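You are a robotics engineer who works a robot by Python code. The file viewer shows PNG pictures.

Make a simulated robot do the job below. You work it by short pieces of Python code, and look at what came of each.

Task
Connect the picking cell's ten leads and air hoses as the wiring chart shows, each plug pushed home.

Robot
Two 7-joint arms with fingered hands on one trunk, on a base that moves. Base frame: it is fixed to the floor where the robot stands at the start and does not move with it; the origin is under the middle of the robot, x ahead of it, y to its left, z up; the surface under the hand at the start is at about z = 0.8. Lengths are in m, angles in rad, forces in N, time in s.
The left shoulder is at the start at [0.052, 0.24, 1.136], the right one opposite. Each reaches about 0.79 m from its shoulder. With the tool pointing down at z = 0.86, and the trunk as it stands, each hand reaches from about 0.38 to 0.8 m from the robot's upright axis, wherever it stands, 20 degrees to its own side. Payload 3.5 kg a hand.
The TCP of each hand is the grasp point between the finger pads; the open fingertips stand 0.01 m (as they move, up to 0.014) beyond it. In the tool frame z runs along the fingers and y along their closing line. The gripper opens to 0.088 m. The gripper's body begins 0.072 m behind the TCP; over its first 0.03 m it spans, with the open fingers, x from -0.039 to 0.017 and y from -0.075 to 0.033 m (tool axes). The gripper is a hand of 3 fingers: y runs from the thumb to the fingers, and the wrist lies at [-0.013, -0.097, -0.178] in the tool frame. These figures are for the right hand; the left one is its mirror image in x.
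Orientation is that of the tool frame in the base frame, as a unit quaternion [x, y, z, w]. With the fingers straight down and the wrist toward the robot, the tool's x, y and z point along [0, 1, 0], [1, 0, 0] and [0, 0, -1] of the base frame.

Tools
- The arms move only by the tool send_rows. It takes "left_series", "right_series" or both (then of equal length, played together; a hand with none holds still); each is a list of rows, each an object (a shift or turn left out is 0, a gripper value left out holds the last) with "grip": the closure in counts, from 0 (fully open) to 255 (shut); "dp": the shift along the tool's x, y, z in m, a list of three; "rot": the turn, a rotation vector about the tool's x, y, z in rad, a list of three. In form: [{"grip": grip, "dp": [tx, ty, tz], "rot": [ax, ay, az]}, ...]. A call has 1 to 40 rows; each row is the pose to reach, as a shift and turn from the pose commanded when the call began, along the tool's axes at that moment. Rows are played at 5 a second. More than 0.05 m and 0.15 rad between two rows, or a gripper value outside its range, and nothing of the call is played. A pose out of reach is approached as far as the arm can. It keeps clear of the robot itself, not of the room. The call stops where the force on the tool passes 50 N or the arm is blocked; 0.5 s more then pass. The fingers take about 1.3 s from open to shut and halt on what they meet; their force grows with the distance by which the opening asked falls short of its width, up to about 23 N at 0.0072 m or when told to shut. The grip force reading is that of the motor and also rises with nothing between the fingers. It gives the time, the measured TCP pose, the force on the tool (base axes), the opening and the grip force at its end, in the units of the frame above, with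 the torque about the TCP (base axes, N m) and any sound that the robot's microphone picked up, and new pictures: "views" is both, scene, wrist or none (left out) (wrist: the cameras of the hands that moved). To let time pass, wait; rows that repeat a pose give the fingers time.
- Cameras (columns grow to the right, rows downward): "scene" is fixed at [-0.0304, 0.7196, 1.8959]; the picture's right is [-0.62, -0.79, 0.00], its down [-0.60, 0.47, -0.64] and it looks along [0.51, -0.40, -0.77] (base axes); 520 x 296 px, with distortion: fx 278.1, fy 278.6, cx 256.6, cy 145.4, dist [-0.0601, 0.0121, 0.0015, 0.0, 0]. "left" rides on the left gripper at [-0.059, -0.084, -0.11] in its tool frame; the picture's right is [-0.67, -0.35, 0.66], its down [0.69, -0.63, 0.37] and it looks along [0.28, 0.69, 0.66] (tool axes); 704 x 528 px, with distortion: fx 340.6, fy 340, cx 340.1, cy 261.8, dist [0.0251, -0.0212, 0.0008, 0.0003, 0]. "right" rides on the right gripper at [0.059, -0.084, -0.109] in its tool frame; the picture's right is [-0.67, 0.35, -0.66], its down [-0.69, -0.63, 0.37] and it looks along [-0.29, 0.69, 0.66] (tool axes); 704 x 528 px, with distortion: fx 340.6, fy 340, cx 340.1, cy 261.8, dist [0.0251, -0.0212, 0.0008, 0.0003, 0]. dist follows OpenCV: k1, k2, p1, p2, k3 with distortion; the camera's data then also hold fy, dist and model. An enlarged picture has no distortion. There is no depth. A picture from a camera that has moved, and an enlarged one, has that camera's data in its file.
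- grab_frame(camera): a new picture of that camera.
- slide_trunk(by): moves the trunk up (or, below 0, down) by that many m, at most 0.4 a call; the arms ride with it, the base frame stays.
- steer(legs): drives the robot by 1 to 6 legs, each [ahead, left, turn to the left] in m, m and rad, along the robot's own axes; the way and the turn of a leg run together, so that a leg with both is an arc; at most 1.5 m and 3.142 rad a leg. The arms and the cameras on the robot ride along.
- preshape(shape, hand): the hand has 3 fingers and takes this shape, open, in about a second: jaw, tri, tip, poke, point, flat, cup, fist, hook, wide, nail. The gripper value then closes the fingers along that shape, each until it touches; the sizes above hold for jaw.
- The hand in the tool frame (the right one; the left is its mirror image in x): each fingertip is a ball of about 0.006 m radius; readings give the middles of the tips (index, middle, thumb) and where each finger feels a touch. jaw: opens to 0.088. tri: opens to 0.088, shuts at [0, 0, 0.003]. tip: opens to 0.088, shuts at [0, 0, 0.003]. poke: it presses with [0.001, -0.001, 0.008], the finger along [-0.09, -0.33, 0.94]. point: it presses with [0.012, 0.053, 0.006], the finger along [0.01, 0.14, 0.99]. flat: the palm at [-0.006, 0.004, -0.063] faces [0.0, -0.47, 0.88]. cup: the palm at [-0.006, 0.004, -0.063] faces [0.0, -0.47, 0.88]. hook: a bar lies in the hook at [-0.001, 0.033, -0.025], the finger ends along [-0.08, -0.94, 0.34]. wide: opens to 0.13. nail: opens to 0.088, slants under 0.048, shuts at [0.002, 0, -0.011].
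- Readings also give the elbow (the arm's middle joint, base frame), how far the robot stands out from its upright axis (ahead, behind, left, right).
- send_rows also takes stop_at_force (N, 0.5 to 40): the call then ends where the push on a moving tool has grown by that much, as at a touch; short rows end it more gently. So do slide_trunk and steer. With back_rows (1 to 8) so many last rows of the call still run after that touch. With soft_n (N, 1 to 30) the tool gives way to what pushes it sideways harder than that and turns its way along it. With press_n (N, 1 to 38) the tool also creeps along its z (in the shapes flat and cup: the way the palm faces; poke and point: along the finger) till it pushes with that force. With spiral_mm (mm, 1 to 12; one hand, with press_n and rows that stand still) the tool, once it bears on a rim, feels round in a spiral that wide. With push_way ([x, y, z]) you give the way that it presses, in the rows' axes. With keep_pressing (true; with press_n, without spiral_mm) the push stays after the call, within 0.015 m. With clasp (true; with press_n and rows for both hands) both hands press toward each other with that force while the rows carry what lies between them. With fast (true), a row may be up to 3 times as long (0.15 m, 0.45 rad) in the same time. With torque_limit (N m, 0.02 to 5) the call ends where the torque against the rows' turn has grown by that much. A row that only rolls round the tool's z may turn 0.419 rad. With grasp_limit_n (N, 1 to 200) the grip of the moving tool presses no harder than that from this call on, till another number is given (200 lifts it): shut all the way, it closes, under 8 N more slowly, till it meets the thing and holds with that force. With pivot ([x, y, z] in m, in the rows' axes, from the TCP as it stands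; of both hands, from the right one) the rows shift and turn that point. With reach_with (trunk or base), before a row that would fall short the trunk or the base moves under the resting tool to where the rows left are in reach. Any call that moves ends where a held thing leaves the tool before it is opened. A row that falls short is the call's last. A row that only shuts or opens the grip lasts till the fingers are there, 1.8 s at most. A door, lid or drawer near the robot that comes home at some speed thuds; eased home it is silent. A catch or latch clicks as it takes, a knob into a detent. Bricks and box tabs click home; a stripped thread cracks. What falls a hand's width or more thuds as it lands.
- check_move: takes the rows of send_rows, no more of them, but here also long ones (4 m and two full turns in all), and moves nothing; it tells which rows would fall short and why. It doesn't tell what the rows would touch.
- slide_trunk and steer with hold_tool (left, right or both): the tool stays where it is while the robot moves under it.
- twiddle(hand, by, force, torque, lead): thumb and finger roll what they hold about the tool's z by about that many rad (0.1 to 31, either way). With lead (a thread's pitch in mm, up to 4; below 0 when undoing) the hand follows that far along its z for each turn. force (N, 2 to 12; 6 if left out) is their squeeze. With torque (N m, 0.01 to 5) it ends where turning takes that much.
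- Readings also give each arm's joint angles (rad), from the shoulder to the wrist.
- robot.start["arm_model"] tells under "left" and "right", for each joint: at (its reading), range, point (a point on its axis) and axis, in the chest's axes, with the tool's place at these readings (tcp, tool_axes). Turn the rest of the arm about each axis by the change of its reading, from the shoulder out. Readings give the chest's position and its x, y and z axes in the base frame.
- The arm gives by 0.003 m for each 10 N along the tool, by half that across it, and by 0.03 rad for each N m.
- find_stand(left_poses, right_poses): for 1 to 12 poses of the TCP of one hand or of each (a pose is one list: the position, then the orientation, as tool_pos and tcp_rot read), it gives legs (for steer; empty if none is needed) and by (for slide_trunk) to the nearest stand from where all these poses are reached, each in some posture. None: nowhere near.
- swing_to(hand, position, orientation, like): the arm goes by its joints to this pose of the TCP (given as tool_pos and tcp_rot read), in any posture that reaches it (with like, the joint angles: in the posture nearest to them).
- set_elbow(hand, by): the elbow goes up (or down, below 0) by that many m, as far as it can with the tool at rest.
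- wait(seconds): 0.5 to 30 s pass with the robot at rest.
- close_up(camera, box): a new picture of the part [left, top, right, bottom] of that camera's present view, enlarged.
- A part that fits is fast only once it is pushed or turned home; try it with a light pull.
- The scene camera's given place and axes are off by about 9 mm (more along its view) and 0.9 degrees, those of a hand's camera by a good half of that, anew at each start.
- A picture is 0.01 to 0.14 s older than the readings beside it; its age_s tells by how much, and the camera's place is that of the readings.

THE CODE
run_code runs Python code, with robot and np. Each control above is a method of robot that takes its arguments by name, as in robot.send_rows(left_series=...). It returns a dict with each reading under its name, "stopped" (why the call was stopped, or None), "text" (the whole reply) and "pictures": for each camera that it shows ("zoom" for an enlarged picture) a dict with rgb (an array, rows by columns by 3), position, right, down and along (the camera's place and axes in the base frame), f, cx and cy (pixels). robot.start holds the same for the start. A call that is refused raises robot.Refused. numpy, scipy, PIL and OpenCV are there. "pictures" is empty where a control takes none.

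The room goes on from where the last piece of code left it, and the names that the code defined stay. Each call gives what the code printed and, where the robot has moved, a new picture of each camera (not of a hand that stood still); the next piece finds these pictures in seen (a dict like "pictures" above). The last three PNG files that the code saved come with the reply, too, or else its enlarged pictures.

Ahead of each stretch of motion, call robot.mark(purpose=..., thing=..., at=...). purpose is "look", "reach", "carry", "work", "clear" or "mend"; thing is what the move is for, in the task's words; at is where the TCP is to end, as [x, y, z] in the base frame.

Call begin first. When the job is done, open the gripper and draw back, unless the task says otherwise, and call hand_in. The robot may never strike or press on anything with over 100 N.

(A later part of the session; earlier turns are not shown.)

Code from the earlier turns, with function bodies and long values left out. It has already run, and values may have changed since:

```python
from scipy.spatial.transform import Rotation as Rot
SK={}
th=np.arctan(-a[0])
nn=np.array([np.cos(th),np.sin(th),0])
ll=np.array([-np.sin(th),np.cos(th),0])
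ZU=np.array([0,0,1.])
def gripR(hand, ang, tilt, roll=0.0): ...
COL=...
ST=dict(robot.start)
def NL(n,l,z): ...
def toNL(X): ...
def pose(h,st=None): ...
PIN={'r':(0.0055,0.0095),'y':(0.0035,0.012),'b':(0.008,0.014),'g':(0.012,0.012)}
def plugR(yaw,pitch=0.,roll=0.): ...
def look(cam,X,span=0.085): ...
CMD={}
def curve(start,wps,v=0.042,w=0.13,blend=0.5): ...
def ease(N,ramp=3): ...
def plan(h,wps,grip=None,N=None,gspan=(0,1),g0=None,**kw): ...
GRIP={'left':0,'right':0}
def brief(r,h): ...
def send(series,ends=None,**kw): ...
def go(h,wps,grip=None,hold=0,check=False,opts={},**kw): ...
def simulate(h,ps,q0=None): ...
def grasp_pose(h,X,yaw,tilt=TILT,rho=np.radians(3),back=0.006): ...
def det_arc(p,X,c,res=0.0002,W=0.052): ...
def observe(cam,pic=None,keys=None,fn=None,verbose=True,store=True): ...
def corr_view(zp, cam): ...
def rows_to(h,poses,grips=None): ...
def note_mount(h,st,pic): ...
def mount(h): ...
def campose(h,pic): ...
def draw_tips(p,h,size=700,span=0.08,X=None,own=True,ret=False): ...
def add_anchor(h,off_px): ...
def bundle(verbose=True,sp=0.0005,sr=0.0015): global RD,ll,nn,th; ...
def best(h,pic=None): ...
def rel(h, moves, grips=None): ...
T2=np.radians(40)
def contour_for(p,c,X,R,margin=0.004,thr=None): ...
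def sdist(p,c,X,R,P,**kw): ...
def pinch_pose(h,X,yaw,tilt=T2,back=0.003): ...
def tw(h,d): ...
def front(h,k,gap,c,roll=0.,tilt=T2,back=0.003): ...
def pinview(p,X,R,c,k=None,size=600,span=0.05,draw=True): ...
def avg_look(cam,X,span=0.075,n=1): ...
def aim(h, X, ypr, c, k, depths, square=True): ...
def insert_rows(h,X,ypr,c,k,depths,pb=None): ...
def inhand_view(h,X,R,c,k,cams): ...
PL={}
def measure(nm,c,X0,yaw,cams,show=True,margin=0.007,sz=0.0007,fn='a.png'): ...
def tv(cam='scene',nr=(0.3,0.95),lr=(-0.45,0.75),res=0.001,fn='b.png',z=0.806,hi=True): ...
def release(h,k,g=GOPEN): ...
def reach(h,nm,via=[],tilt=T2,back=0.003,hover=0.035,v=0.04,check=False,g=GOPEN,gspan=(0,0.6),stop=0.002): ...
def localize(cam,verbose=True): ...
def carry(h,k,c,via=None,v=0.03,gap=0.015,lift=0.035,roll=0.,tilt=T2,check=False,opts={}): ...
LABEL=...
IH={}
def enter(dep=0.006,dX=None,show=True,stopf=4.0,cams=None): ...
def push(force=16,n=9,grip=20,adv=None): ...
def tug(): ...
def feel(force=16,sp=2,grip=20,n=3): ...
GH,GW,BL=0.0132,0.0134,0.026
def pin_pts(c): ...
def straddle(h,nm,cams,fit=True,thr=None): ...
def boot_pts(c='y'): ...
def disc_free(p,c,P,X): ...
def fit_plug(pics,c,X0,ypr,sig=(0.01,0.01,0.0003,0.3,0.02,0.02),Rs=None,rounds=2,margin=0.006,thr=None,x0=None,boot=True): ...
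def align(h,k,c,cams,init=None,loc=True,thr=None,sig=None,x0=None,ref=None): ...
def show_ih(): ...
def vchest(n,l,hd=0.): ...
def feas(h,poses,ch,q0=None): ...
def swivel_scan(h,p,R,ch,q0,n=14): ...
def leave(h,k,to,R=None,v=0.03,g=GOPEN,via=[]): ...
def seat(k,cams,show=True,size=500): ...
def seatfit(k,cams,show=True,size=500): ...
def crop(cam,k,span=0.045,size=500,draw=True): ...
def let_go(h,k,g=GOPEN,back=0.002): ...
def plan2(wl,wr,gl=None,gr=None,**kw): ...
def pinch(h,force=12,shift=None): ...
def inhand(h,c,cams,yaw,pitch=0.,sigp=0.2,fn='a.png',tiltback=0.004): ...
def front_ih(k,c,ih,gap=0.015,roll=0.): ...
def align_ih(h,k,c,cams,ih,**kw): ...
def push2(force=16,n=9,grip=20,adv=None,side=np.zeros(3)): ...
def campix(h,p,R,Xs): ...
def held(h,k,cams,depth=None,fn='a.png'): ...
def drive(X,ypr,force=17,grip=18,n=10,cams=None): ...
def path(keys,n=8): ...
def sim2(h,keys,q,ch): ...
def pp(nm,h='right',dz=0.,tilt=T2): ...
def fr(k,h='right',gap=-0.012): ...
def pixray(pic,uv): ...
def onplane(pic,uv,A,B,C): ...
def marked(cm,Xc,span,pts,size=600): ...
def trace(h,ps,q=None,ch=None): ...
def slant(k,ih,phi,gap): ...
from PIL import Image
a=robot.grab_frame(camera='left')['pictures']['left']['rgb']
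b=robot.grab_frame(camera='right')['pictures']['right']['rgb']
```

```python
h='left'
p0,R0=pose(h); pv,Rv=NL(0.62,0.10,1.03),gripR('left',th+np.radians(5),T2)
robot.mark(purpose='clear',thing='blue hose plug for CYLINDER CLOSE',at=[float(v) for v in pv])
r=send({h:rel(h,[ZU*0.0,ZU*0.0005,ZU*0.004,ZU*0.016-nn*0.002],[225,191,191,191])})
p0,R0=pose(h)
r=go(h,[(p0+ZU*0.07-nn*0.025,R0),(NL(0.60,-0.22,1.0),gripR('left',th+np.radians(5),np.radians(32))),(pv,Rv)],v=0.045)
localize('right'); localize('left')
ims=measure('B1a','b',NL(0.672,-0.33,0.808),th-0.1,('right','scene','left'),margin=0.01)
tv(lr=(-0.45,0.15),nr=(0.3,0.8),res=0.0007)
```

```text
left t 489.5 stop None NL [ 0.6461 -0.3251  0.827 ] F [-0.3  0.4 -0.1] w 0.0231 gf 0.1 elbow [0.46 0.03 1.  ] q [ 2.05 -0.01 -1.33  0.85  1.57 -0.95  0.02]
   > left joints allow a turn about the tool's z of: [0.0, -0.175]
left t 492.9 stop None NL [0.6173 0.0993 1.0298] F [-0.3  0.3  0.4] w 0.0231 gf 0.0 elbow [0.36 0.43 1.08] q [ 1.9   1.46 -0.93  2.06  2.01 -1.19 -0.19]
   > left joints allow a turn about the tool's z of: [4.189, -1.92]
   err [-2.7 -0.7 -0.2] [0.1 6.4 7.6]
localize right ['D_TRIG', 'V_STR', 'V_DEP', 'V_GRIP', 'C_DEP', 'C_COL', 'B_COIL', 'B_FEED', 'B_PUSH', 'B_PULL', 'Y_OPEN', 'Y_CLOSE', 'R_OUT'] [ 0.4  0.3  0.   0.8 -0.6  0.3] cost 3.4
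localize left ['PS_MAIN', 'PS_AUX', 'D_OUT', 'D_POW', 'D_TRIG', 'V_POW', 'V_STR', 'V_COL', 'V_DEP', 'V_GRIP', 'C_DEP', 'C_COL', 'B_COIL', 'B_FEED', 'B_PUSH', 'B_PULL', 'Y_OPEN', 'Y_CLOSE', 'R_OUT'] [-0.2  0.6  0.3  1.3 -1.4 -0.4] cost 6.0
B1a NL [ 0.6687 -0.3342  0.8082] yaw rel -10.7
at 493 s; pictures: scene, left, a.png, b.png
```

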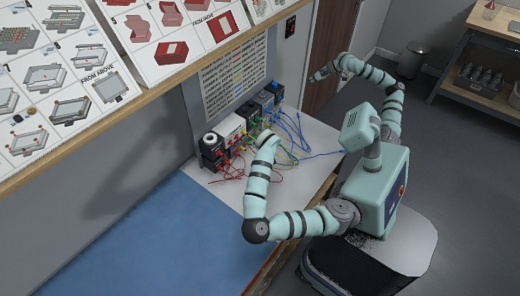

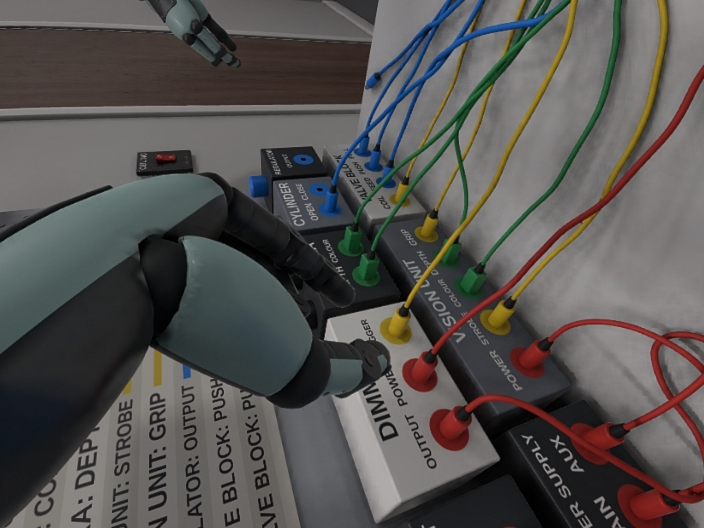

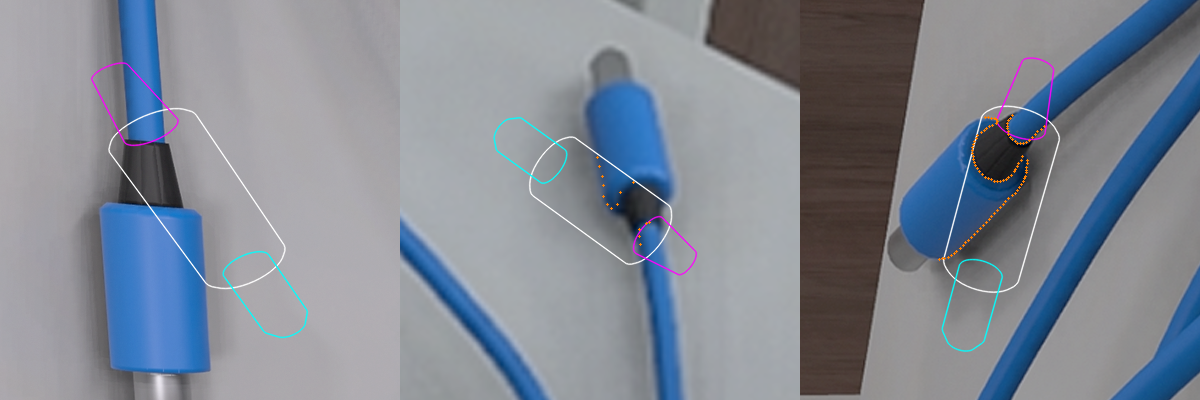

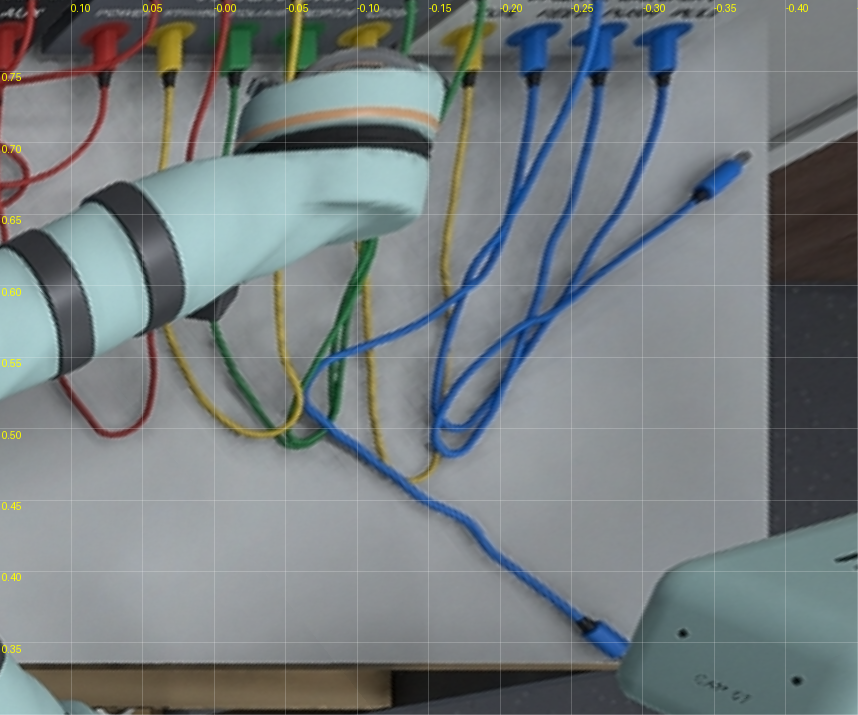

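```python
ims=measure('B1a','b',NL(0.676,-0.351,0.808),th+np.radians(-51),('right','scene','left'),margin=0.007)
print(np.round(toNL(pose('right')[0]),3), ST['robot x, y, heading'])
for tilt in (40,35,30):
    pg,Rg=pp('B1a','right',0,np.radians(tilt))
    q=trace('right',path([pose('right'),(pg+ZU*0.04,Rg),(pg,Rg)]))
    q=trace('right',path([(pg,Rg),(pg+ZU*0.05,Rg),front('right','Y_CLOSE',0.018,'b',0,np.radians(tilt))]),q)
    wr=pg+Rg@np.array([-0.013,-0.097,-0.178]); print('wrist',np.round(toNL(wr),3),'cam',np.round(toNL(pg+Rg@np.array([0.059,-0.084,-0.109])),3))
```

```text
B1a NL [ 0.6723 -0.3505  0.8075] yaw rel -48.3
[ 0.661 -0.419  1.011] [0.069, -0.0291, 0.248]
right q [1.03, 1.38, -0.67, 2.12, 1.03, -1.3, 0.53] elbow [0.34, -0.55, 0.95] q4 1.83..2.13 zmin 0.95 emax 0.0001
right q [1.46, 1.13, -0.64, 1.78, 1.83, -1.25, -0.53] elbow [0.43, -0.49, 0.97] q4 1.78..2.13 zmin 0.95 emax 0.0001
wrist [ 0.527 -0.333  0.954] cam [ 0.53  -0.317  0.855]
right q [1.05, 1.4, -0.67, 2.09, 1.13, -1.25, 0.5] elbow [0.34, -0.55, 0.95] q4 1.82..2.09 zmin 0.95 emax 0.0001
right q [1.49, 1.1, -0.64, 1.71, 1.93, -1.34, -0.5] elbow [0.43, -0.48, 0.97] q4 1.71..2.09 zmin 0.96 emax 0.0001
wrist [ 0.536 -0.343  0.963] cam [ 0.532 -0.32   0.865]
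right q [1.07, 1.42, -0.67, 2.04, 1.24, -1.21, 0.45] elbow [0.34, -0.55, 0.96] q4 1.82..2.05 zmin 0.96 emax 0.0000
right q [1.53, 1.07, -0.65, 1.64, 2.02, -1.43, -0.47] elbow [0.44, -0.47, 0.98] q4 1.64..2.05 zmin 0.96 emax 0.0001
wrist [ 0.545 -0.353  0.97 ] cam [ 0.536 -0.324  0.874]
at 493 s; pictures: a.png
```

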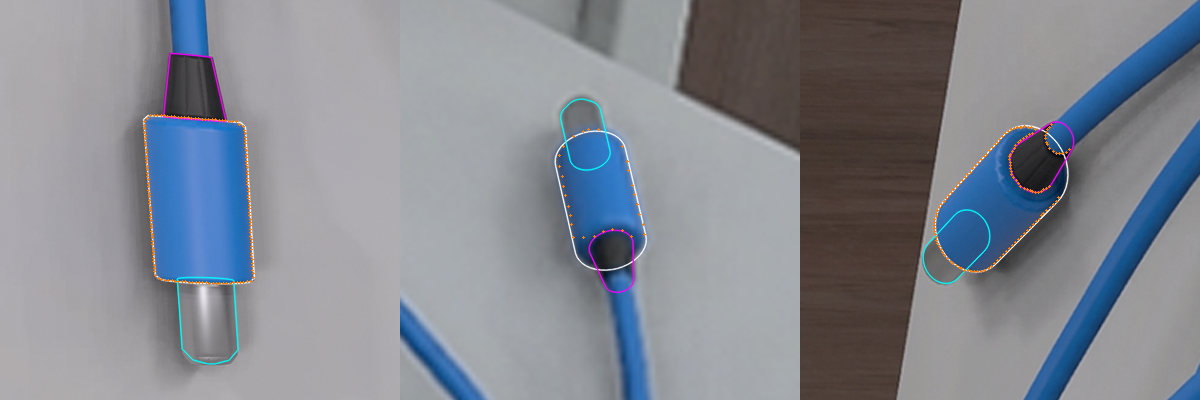

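```python
h='right'
r=reach(h,'B1a',back=0.0045,stop=0.005,hover=0.04,g=191)
sh=straddle(h,'B1a',(h,)); print(np.round(toNL(sh)*1000,1))
```

```text
right t 495.6 stop None NL [ 0.6699 -0.3488  0.8144] F [-1.2  0.1  0.2] w 0.021 gf 0.0 elbow [ 0.33 -0.55  0.95] q [ 1.03  1.4  -0.64  2.13  1.05 -1.31  0.52]
   > right joints allow a turn about the tool's z of: [3.142, -4.712]
   err [ 0.7 -1.7 -0.1] [-1.  -1.9  1.3]
refit [ 0.6741 -0.3498  0.8078] -48.5
tips vs plug [[-1.6, 14.3, 5.0], [-3.2, -19.8, 5.6]] hand yaw -48.2
[3.  0.8 0. ]
at 496 s; pictures: scene, right, a.png
```

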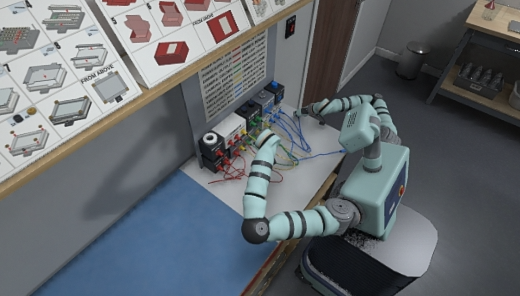

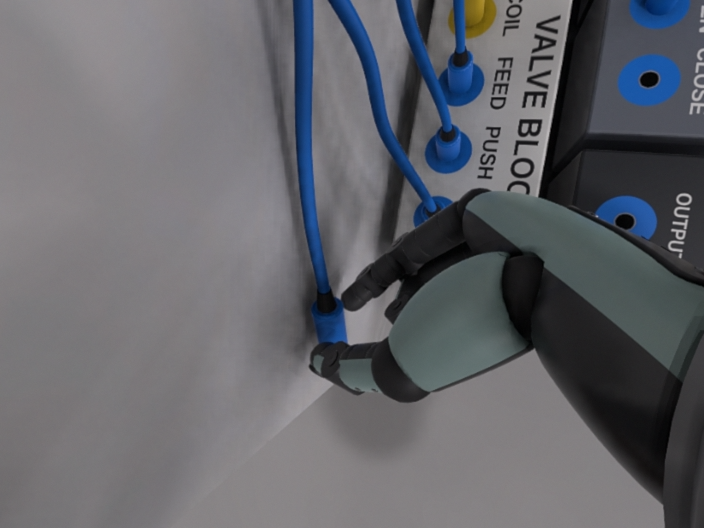

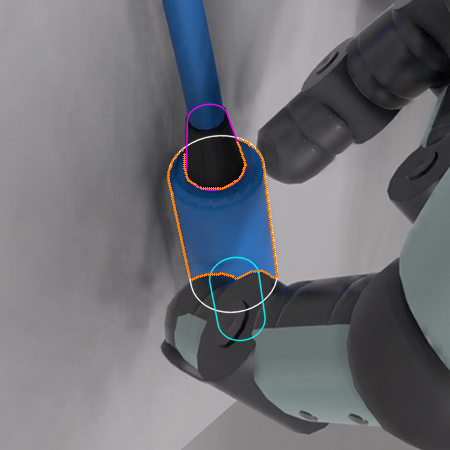

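```python
c,X,yaw=PL['B1a']; Rp=plugR(yaw)
r=pinch(h,force=14,shift=Rp@np.array([-0.0005,0.0022,0]))
p,R=best(h); print(np.round(toNL(p),4))
pic=look(h,p,0.08); Image.fromarray(pic['rgb']).resize((600,600)).save('a.png')
```

```text
right t 497.9 stop None NL [ 0.6716 -0.3465  0.8107] F [ 0.5 -0.2  3.9] w 0.0093 gf 14.1 elbow [ 0.34 -0.55  0.95] q [ 1.02  1.38 -0.65  2.12  1.03 -1.3   0.52]
   > left_mean force: [0.17, -0.04, -0.28]
   > right_mean force: [0.37, 0.26, 2.17]
   > right_touch: [[0.0011, 0.0068, 0.0053], -, [0.0003, -0.0069, 0.0017]]
   > right joints allow a turn about the tool's z of: [3.142, -4.712]
tips [[0.0008, 0.0094, 0.0032], [-0.0071, -0.0032, -0.0466], [0.0001, -0.0115, 0.0019]]
[ 0.6706 -0.3467  0.8098]
at 498 s; pictures: scene, right, a.png
```

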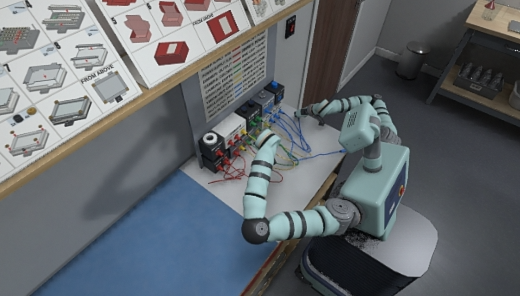

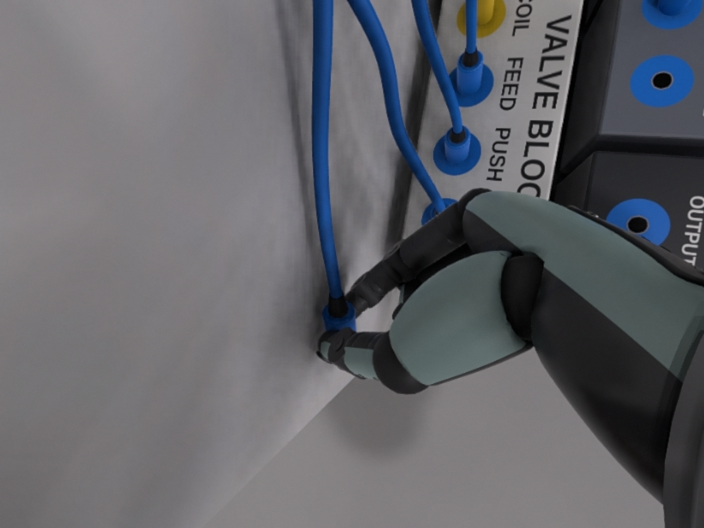

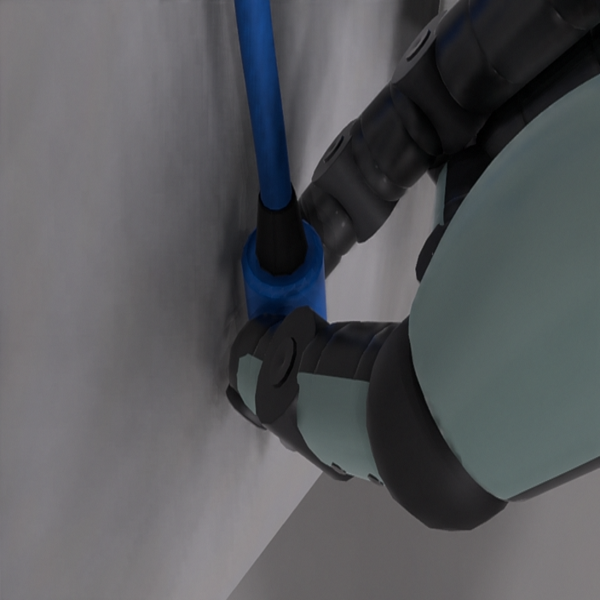

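```python
k='Y_CLOSE'
pf,Rf=front(h,k,0.018,'b',0,T2)
robot.mark(purpose='carry',thing='blue hose plug to '+LABEL[k],at=[float(v) for v in pf])
CMD[h]=p0,R0=best(h)
r=go(h,[(p0+ZU*0.03,R0),(NL(0.672,-0.315,0.885),gripR(h,th+np.radians(-35),T2))],v=0.03,opts={'grasp_limit_n':14})
print(ST['right_fingertips'])
if r['right_width']>0.007 and not r['stopped']:
    CMD[h]=best(h)
    r=go(h,[(NL(0.688,-0.25,0.93),gripR(h,th+np.radians(-12),T2)),(pf,Rf)],v=0.03,opts={'grasp_limit_n':14})
    p,R=best(h)
    align(h,k,'b',('right','scene','left'),init=(p+nn*0.006-ZU*0.001,(th,0,0)),sig=(0.003,0.002,0.002,0.06,0.15,0.01))
else:
    Image.fromarray(robot.grab_frame(camera='right')['pictures']['right']['rgb']).save('a.png')
```

```text
right t 499.9 stop None NL [ 0.672  -0.314   0.8841] F [ 0.8 -0.2 -0.8] w 0.008 gf 6.2 elbow [ 0.34 -0.55  0.98] q [ 1.18  1.44 -0.59  2.11  1.35 -1.25  0.22]
   > right_touch: [[0.0012, 0.0061, 0.0033], -, [0.0014, -0.0081, 0.002]]
   > right joints allow a turn about the tool's z of: [3.316, -4.363]
   err [-0.   1.  -0.9] [-2.2  6.5  0.3]
[[0.0011, 0.0083, 0.0041], [-0.008, -0.0018, -0.0485], [0.002, -0.0111, 0.0032]]
right t 501.8 stop None NL [ 0.7083 -0.1937  0.9373] F [0.2 0.1 0.3] w 0.0088 gf 6.3 elbow [ 0.42 -0.48  0.97] q [ 1.45  1.13 -0.62  1.78  1.84 -1.26 -0.52]
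   > right_touch: [[0.0005, 0.0057, 0.0031], -, [-0.0012, -0.007, 0.0022]]
   > right joints allow a turn about the tool's z of: [3.316, -3.665]
   err [-0.4 -0.  -1.1] [ 1.3  2.8 -3.5]
localize right ['RL_IN', 'PS_AUX', 'D_OUT', 'D_POW', 'D_TRIG', 'V_POW', 'V_STR', 'V_COL', 'V_GRIP', 'B_COIL', 'B_FEED', 'B_PUSH', 'B_PULL', 'Y_CLOSE'] [ 0.3 -0.2  0.9  1.3 -1.7 -0.9] cost 5.4
localize left ['PS_MAIN', 'PS_AUX', 'D_OUT', 'D_POW', 'D_TRIG', 'V_POW', 'V_STR', 'V_COL', 'V_DEP', 'V_GRIP', 'C_DEP', 'C_COL', 'B_COIL', 'B_FEED', 'B_PUSH', 'B_PULL', 'Y_OPEN', 'Y_CLOSE'] [ 0.4  0.4  0.   1.1 -1.3 -1.7] cost 5.3
in hand: centre-TCP [ 4.2  0.2 -2.8] ypr [-9.3  7.7  0. ] tip-socket [-17.1  -5.1   0.1]
at 503 s; pictures: scene, right, a.png
```

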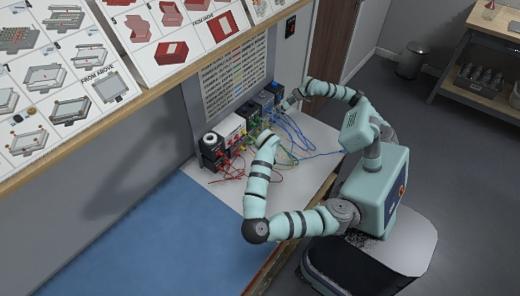

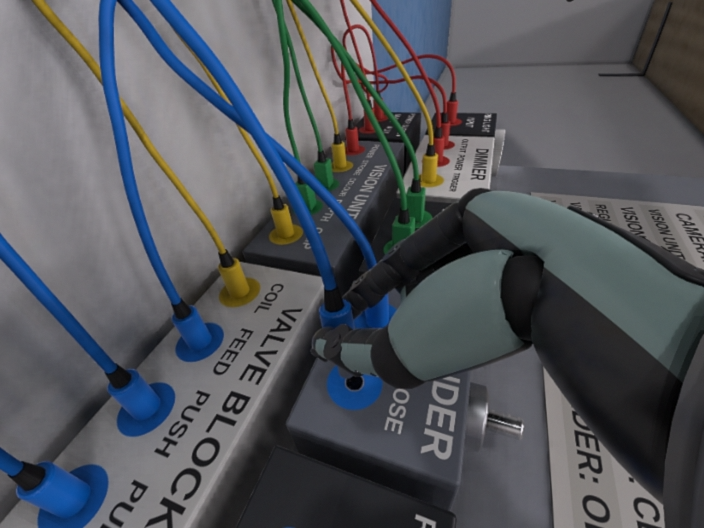

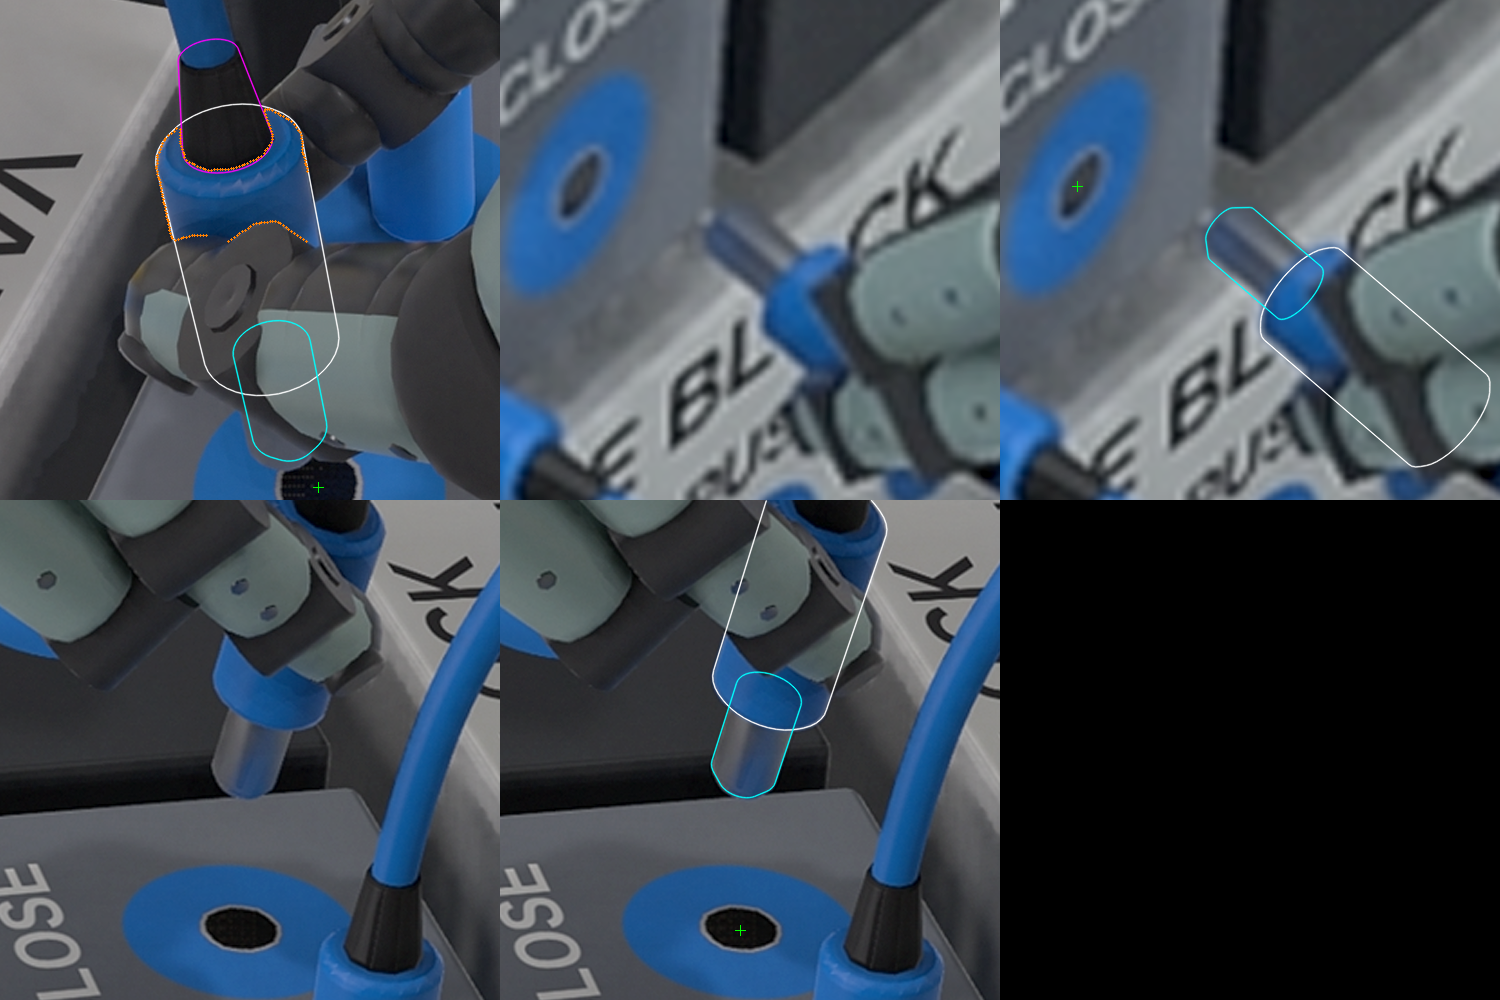

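```python
r=enter(dep=0.008,show=False)
X,ypr=held(h,k,('right','scene','left'))
```

```text
right t 505.3 stop stopped in row 9 (right hand): the force on the tool changed by as much as was asked; the commanded pose now lies on the row's line, as far along as the tool got NL [ 0.7276 -0.1936  0.9417] F [-1.6 -0.3 -0.6] w 0.0088 gf 11.6 elbow [ 0.44 -0.45  0.98] q [ 1.55  1.04 -0.64  1.49  2.15 -1.46 -0.75]
   > right_touch: [[0.0013, 0.004, 0.002], -, [-0.0006, -0.0088, 0.0019]]
   > right joints allow a turn about the tool's z of: [3.491, -3.491]
   > stopped in row 9 (right hand): the force on the tool changed by as much as was asked; the commanded pose now lies on the row's line, as far along as the tool got
tip now [2.5 0.9 0.5] tips [0.0009, 0.0073, 0.0031] [0.0006, -0.0103, 0.0021]
Y_CLOSE shoulder - socket [-13.7  -1.1   2. ] tip [0.1 0.4 3.8] ypr [ 6.5  7.3 -0. ]
at 505 s; pictures: scene, right, a.png
```

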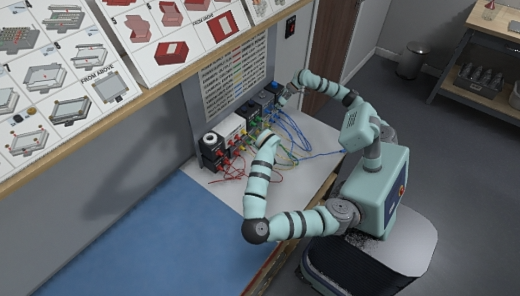

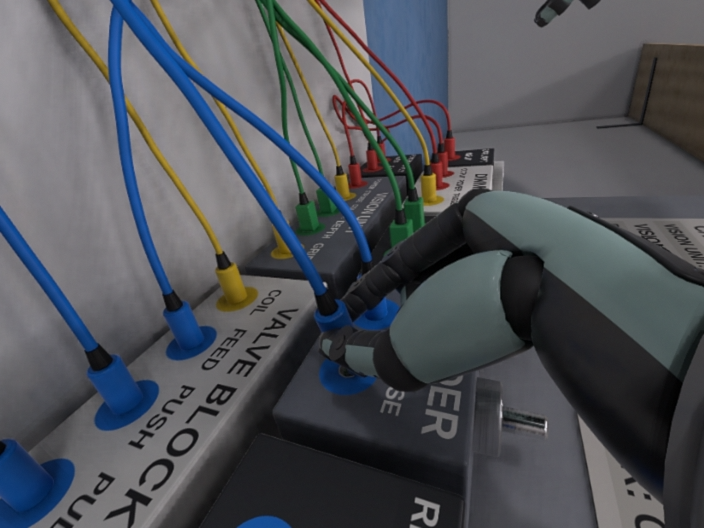

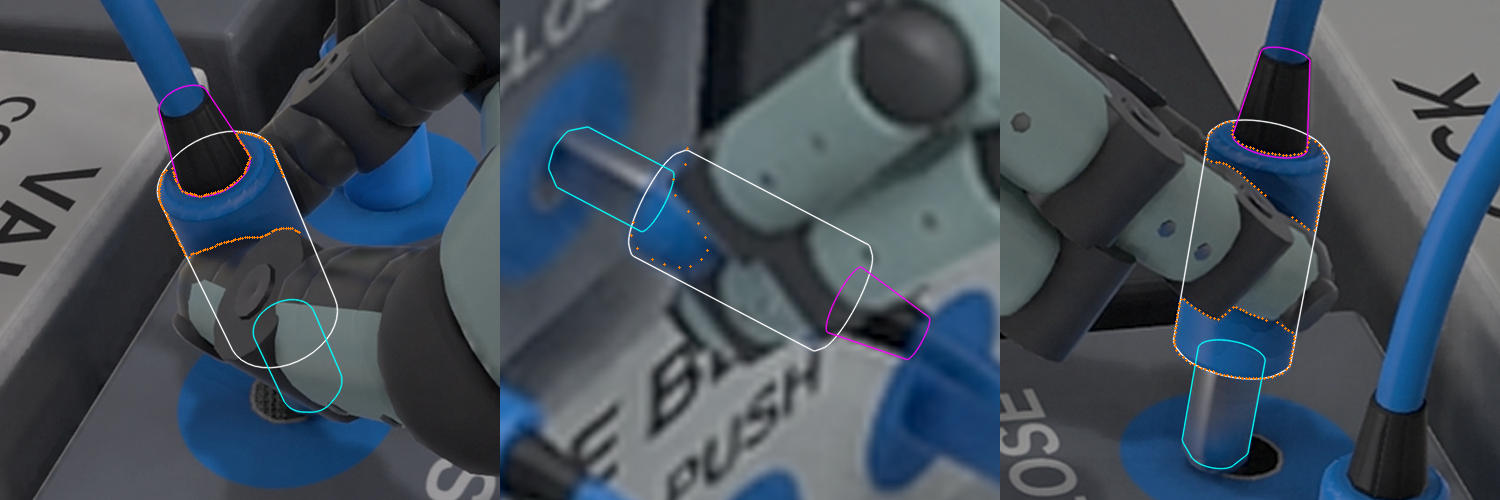

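```python
p,R=best(h); print('hand heading',np.degrees(np.arctan2(R[1,2],R[0,2])-th),'tilt',np.degrees(np.arccos(-R[2,2])))
align(h,k,'b',('right','scene','left'),init=(X,ypr),sig=(0.002,0.002,0.002,0.06,0.1,0.01))
```

```text
hand heading 9.88874629894508 tilt 32.543248325253515
localize right ['D_OUT', 'D_POW', 'D_TRIG', 'V_POW', 'V_STR', 'V_DEP', 'V_GRIP', 'B_COIL', 'B_FEED', 'B_PUSH', 'B_PULL', 'Y_OPEN', 'Y_CLOSE'] [-1.5 -0.1 -0.8  1.2 -0.1  0.7] cost 6.2
localize left ['PS_MAIN', 'PS_AUX', 'D_OUT', 'D_POW', 'D_TRIG', 'V_POW', 'V_STR', 'V_COL', 'V_DEP', 'V_GRIP', 'C_DEP', 'C_COL', 'B_COIL', 'B_FEED', 'B_PUSH', 'B_PULL', 'Y_OPEN', 'Y_CLOSE'] [ 0.4  0.4  0.1  1.2 -1.1 -1.9] cost 4.9
in hand: centre-TCP [ 1.7 -2.6 -3.4] ypr [ 6.9  7.5 -0. ] tip-socket [0.1 0.7 4. ]
at 505 s; pictures: a.png
```

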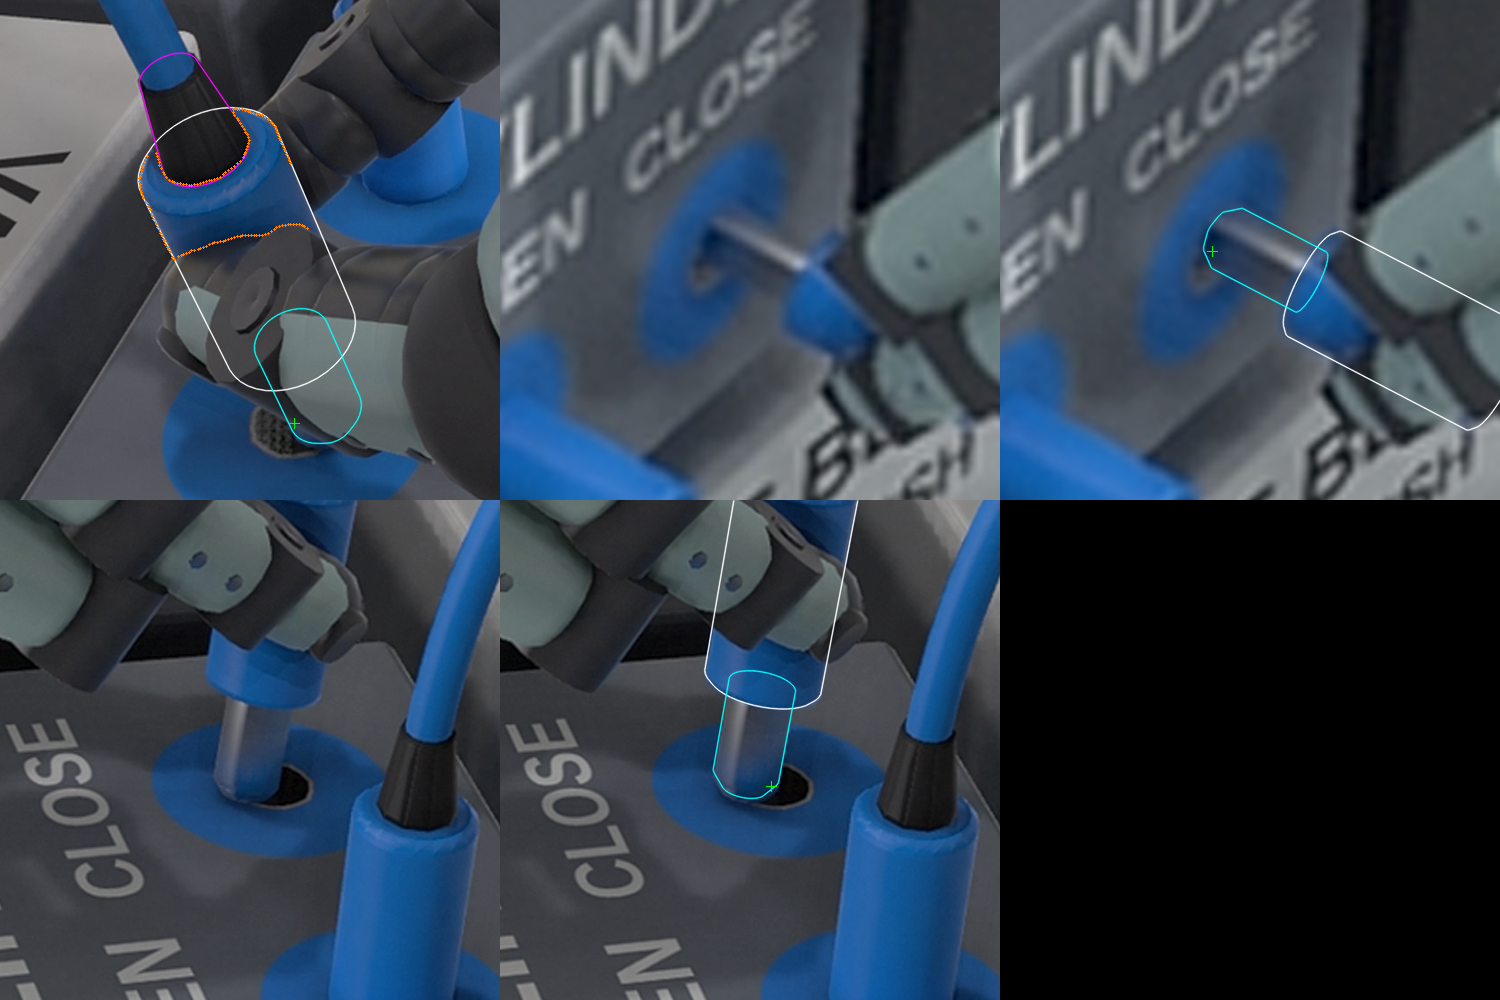

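```python
X,ypr,pb=IH['X'],IH['ypr'],IH['pb']; T=X+plugR(*ypr)@np.array([BL/2+PIN['b'][1],0,0])
robot.mark(purpose='work',thing='blue hose plug into '+LABEL[k],at=[float(v) for v in SK[k]-nn*0.016])
mv=[]
for fw,dn,yw in [(-1.5,0.8,-1.5),(-1.8,3.0,-3.5),(-1.2,4.0,-5),(0,4.1,-5),(1.3,4.0,-5),(2.6,3.7,-5),(3.9,3.0,-5),(5.2,2.2,-5),(6.5,1.5,-5)]:
    w=ZU*np.radians(yw); W=Rot.from_rotvec(w).as_matrix()
    d=nn*fw/1000-ZU*dn/1000-ll*0.0006*min(1,-yw/5)
    mv.append((T+d+W@(pb-T)-pb,w))
r=send({h:rel(h,mv)},stop_at_force=4.0)
IH['depth']=0.003
X,ypr=held(h,k,('right','scene','left'))
```

```text
right t 508.0 stop stopped in row 9 (right hand): the force on the tool changed by as much as was asked; the commanded pose now lies on the row's line, as far along as the tool got NL [ 0.7343 -0.1932  0.9391] F [ 0.2 -1.4  0.7] w 0.0068 gf 14.5 elbow [ 0.44 -0.46  0.98] q [ 1.56  1.04 -0.66  1.51  2.07 -1.42 -0.66]
   > right_touch: [[0.0037, 0.0036, 0.0026], -, [0.0007, -0.0101, 0.0018]]
   > right joints allow a turn about the tool's z of: [3.491, -3.491]
   > stopped in row 9 (right hand): the force on the tool changed by as much as was asked; the commanded pose now lies on the row's line, as far along as the tool got
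Y_CLOSE shoulder - socket [-9.6 -0.7 -1.4] tip [4.3 0.  0.2] ypr [ 2.9  6.6 -0. ]
at 508 s; pictures: scene, right, a.png
```

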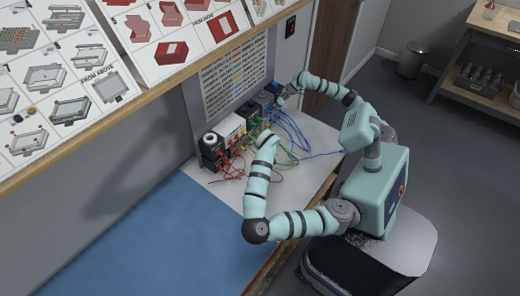

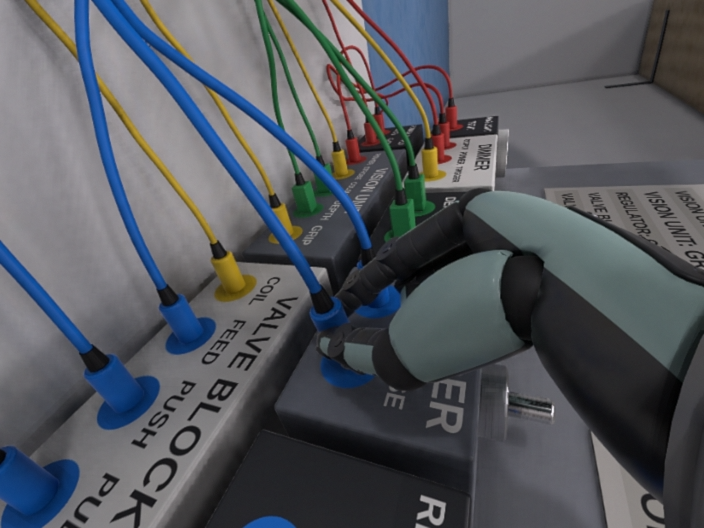

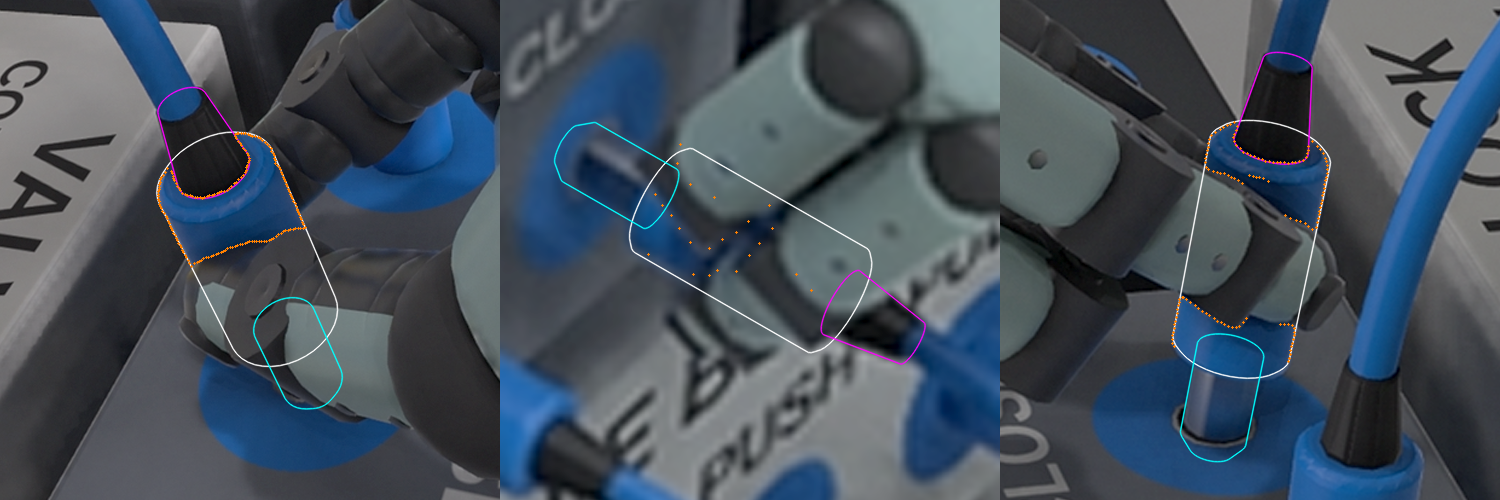

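```python
IH['depth']=0.0043
ok=push2(17,n=10,grip=18,side=ZU*0.0019+ll*0.0002); print('snap' if ok else 'NO SNAP')
X,ypr=held(h,k,('right','scene','left'),depth=PIN['b'][1]-(0 if ok else 0.003))
```

```text
right t 510.4 stop None NL [ 0.7461 -0.1921  0.9432] F [-12.5   0.2  -1.7] w 0.006 gf 17.3 elbow [ 0.45 -0.45  0.98] q [ 1.59  1.   -0.67  1.43  2.08 -1.44 -0.69]
   > left_mean force: [-0.22, -0.21, 0.41]
   > right_mean force: [-10.81, -2.2, -0.44]
   > right_touch: [[0.001, 0.0038, 0.0026], -, [0.0026, -0.0093, 0.0024]]
   > right joints allow a turn about the tool's z of: [3.491, -3.491]
   > heard: snap
TCP to face 10.9 tips [0.0009, 0.0072, 0.0033] [0.0028, -0.0086, 0.0021]
snap
Y_CLOSE shoulder - socket [-0.   0.1  0.2] tip [14.  -0.1  0.2] ypr [-1.1 -0.1 -0. ]
at 510 s; pictures: scene, right, a.png
```

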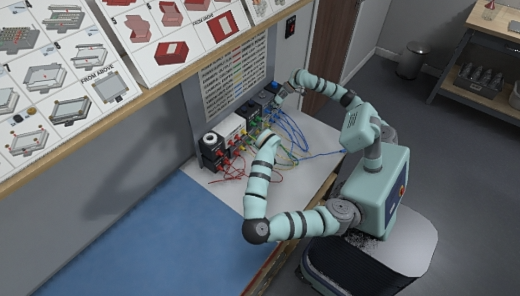

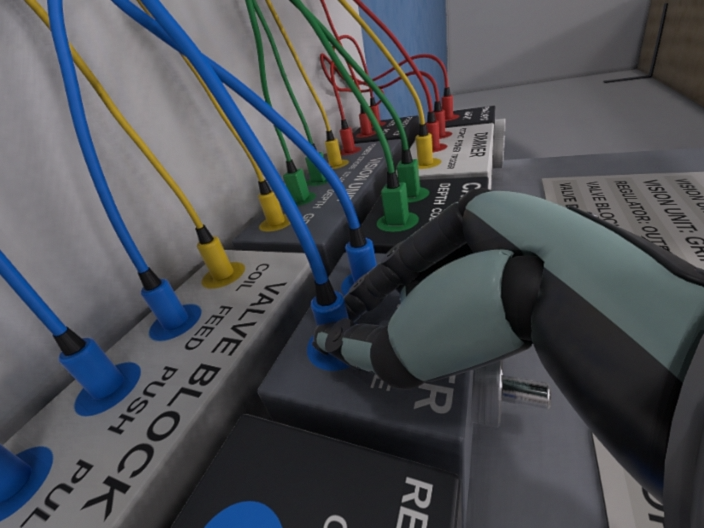

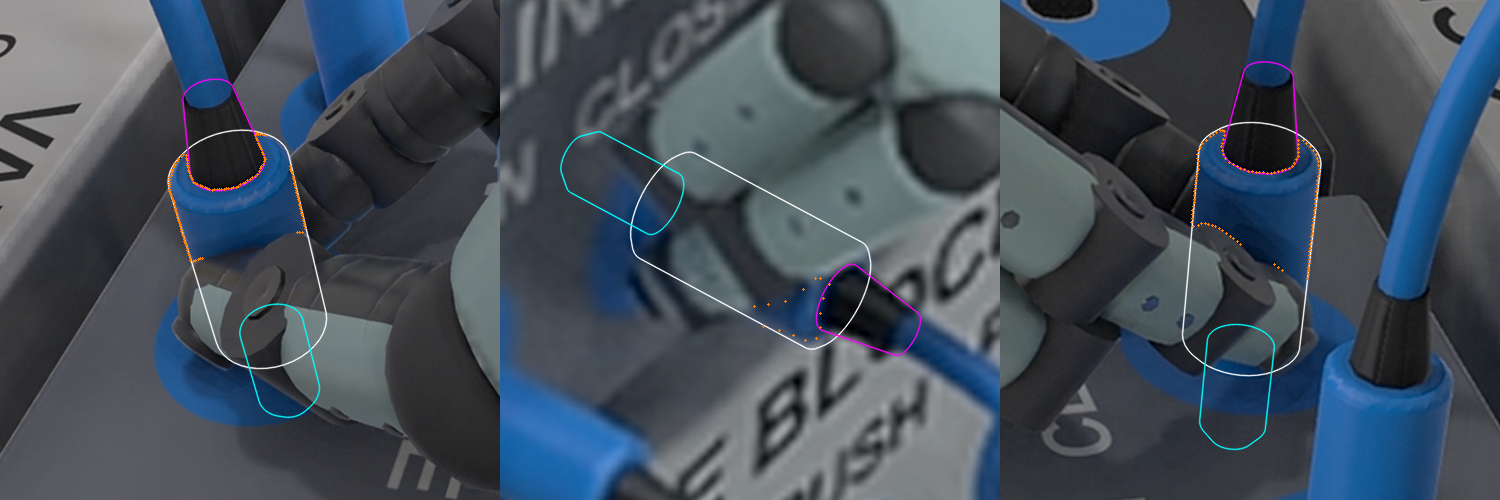

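```python
r=let_go(h,k)
localize('right'); localize('left')
seatfit('Y_CLOSE',('right','left','scene'))
print([ (j['range']) for j in robot.start['arm_model']['right']['joints']] if 'joints' in robot.start['arm_model']['right'] else robot.start['arm_model']['right'])
print({k_:ST[k_] for k_ in ST if 'stands' in k_ or 'trunk' in k_ or 'chest' in k_})
tv(lr=(-0.45,0.15),nr=(0.3,0.8),res=0.0007)
```

```text
right t 512.6 stop None NL [ 0.7332 -0.1934  0.9636] F [-0.4  0.7 -0.9] w 0.0232 gf 0.0 elbow [ 0.45 -0.45  1.  ] q [ 1.61  1.04 -0.66  1.48  2.11 -1.46 -0.63]
   > right joints allow a turn about the tool's z of: [2.443, -3.491]
localize right ['PS_AUX', 'D_OUT', 'D_POW', 'D_TRIG', 'V_POW', 'V_STR', 'V_COL', 'V_GRIP', 'C_DEP', 'C_COL', 'B_COIL', 'B_FEED', 'B_PUSH', 'B_PULL', 'Y_OPEN', 'Y_CLOSE'] [-2.3 -0.1  0.   1.  -0.  -0.2] cost 9.2
localize left ['PS_MAIN', 'PS_AUX', 'D_OUT', 'D_POW', 'D_TRIG', 'V_POW', 'V_STR', 'V_COL', 'V_DEP', 'V_GRIP', 'C_DEP', 'C_COL', 'B_COIL', 'B_FEED', 'B_PUSH', 'B_PULL', 'Y_OPEN', 'Y_CLOSE', 'R_OUT'] [-0.9  1.1 -0.3  2.3  0.4 -0.1] cost 7.4
Y_CLOSE shoulder - socket [0.  0.2 0.2] ypr [-0.5  0.4 -0. ]
{'at': [2.46126, 0.79098, -1.38614, 1.5516, 2.3712, -1.96088, 1.94569], 'range': [[-1.15192, 2.96706], [-0.40143, 2.56563], [-2.56563, 2.56563], [0.03491, 2.51327], [-2.86234, 2.86234], [-2.86234, 2.86234], [-3.00197, 3.00197]], 'point': [[0.0373, -0.1748, 0.0006], [0.0497, -0.2318, 0.0344], [0.0997, -0.2543, 0.1062], [0.2206, -0.2788, 0.2796], [0.251, -0.1984, 0.3222], [0.2818, -0.0111, 0.364], [0.3212, -0.011, 0.3257]], 'axis': [[-0.0004, -0.9558, 0.294], [0.7788, -0.1848, -0.5995], [0.553, -0.2489, 0.7951], [-0.8199, 0.0071, 0.5725], [0.1587, 0.9635, 0.2155], [0.9206, 0.3162, 0.2292], [0.7164, 0.0017, -0.6977]], 'slides': [False, False, False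, False, False, False, False], 'tcp': [0.4046, 0.002, 0.2031], 'tool_axes': [[0.0003, 1.0, 0.0028], [0.9884, -0.0007, 0.1522], [0.1522, 0.0027, -0.9883]]}
{'trunk travel left (down, up)': [-0.087, 0.368], 'stands out': [0.687, 0.259, 0.535, 0.483], 'chest position': [0.1469, -0.0128, 0.9926], 'chest axes': [[0.9074, 0.2313, -0.3509], [-0.2471, 0.969, -0.0001], [0.34, 0.0868, 0.9364]]}
at 513 s; pictures: scene, right, a.png, b.png
```

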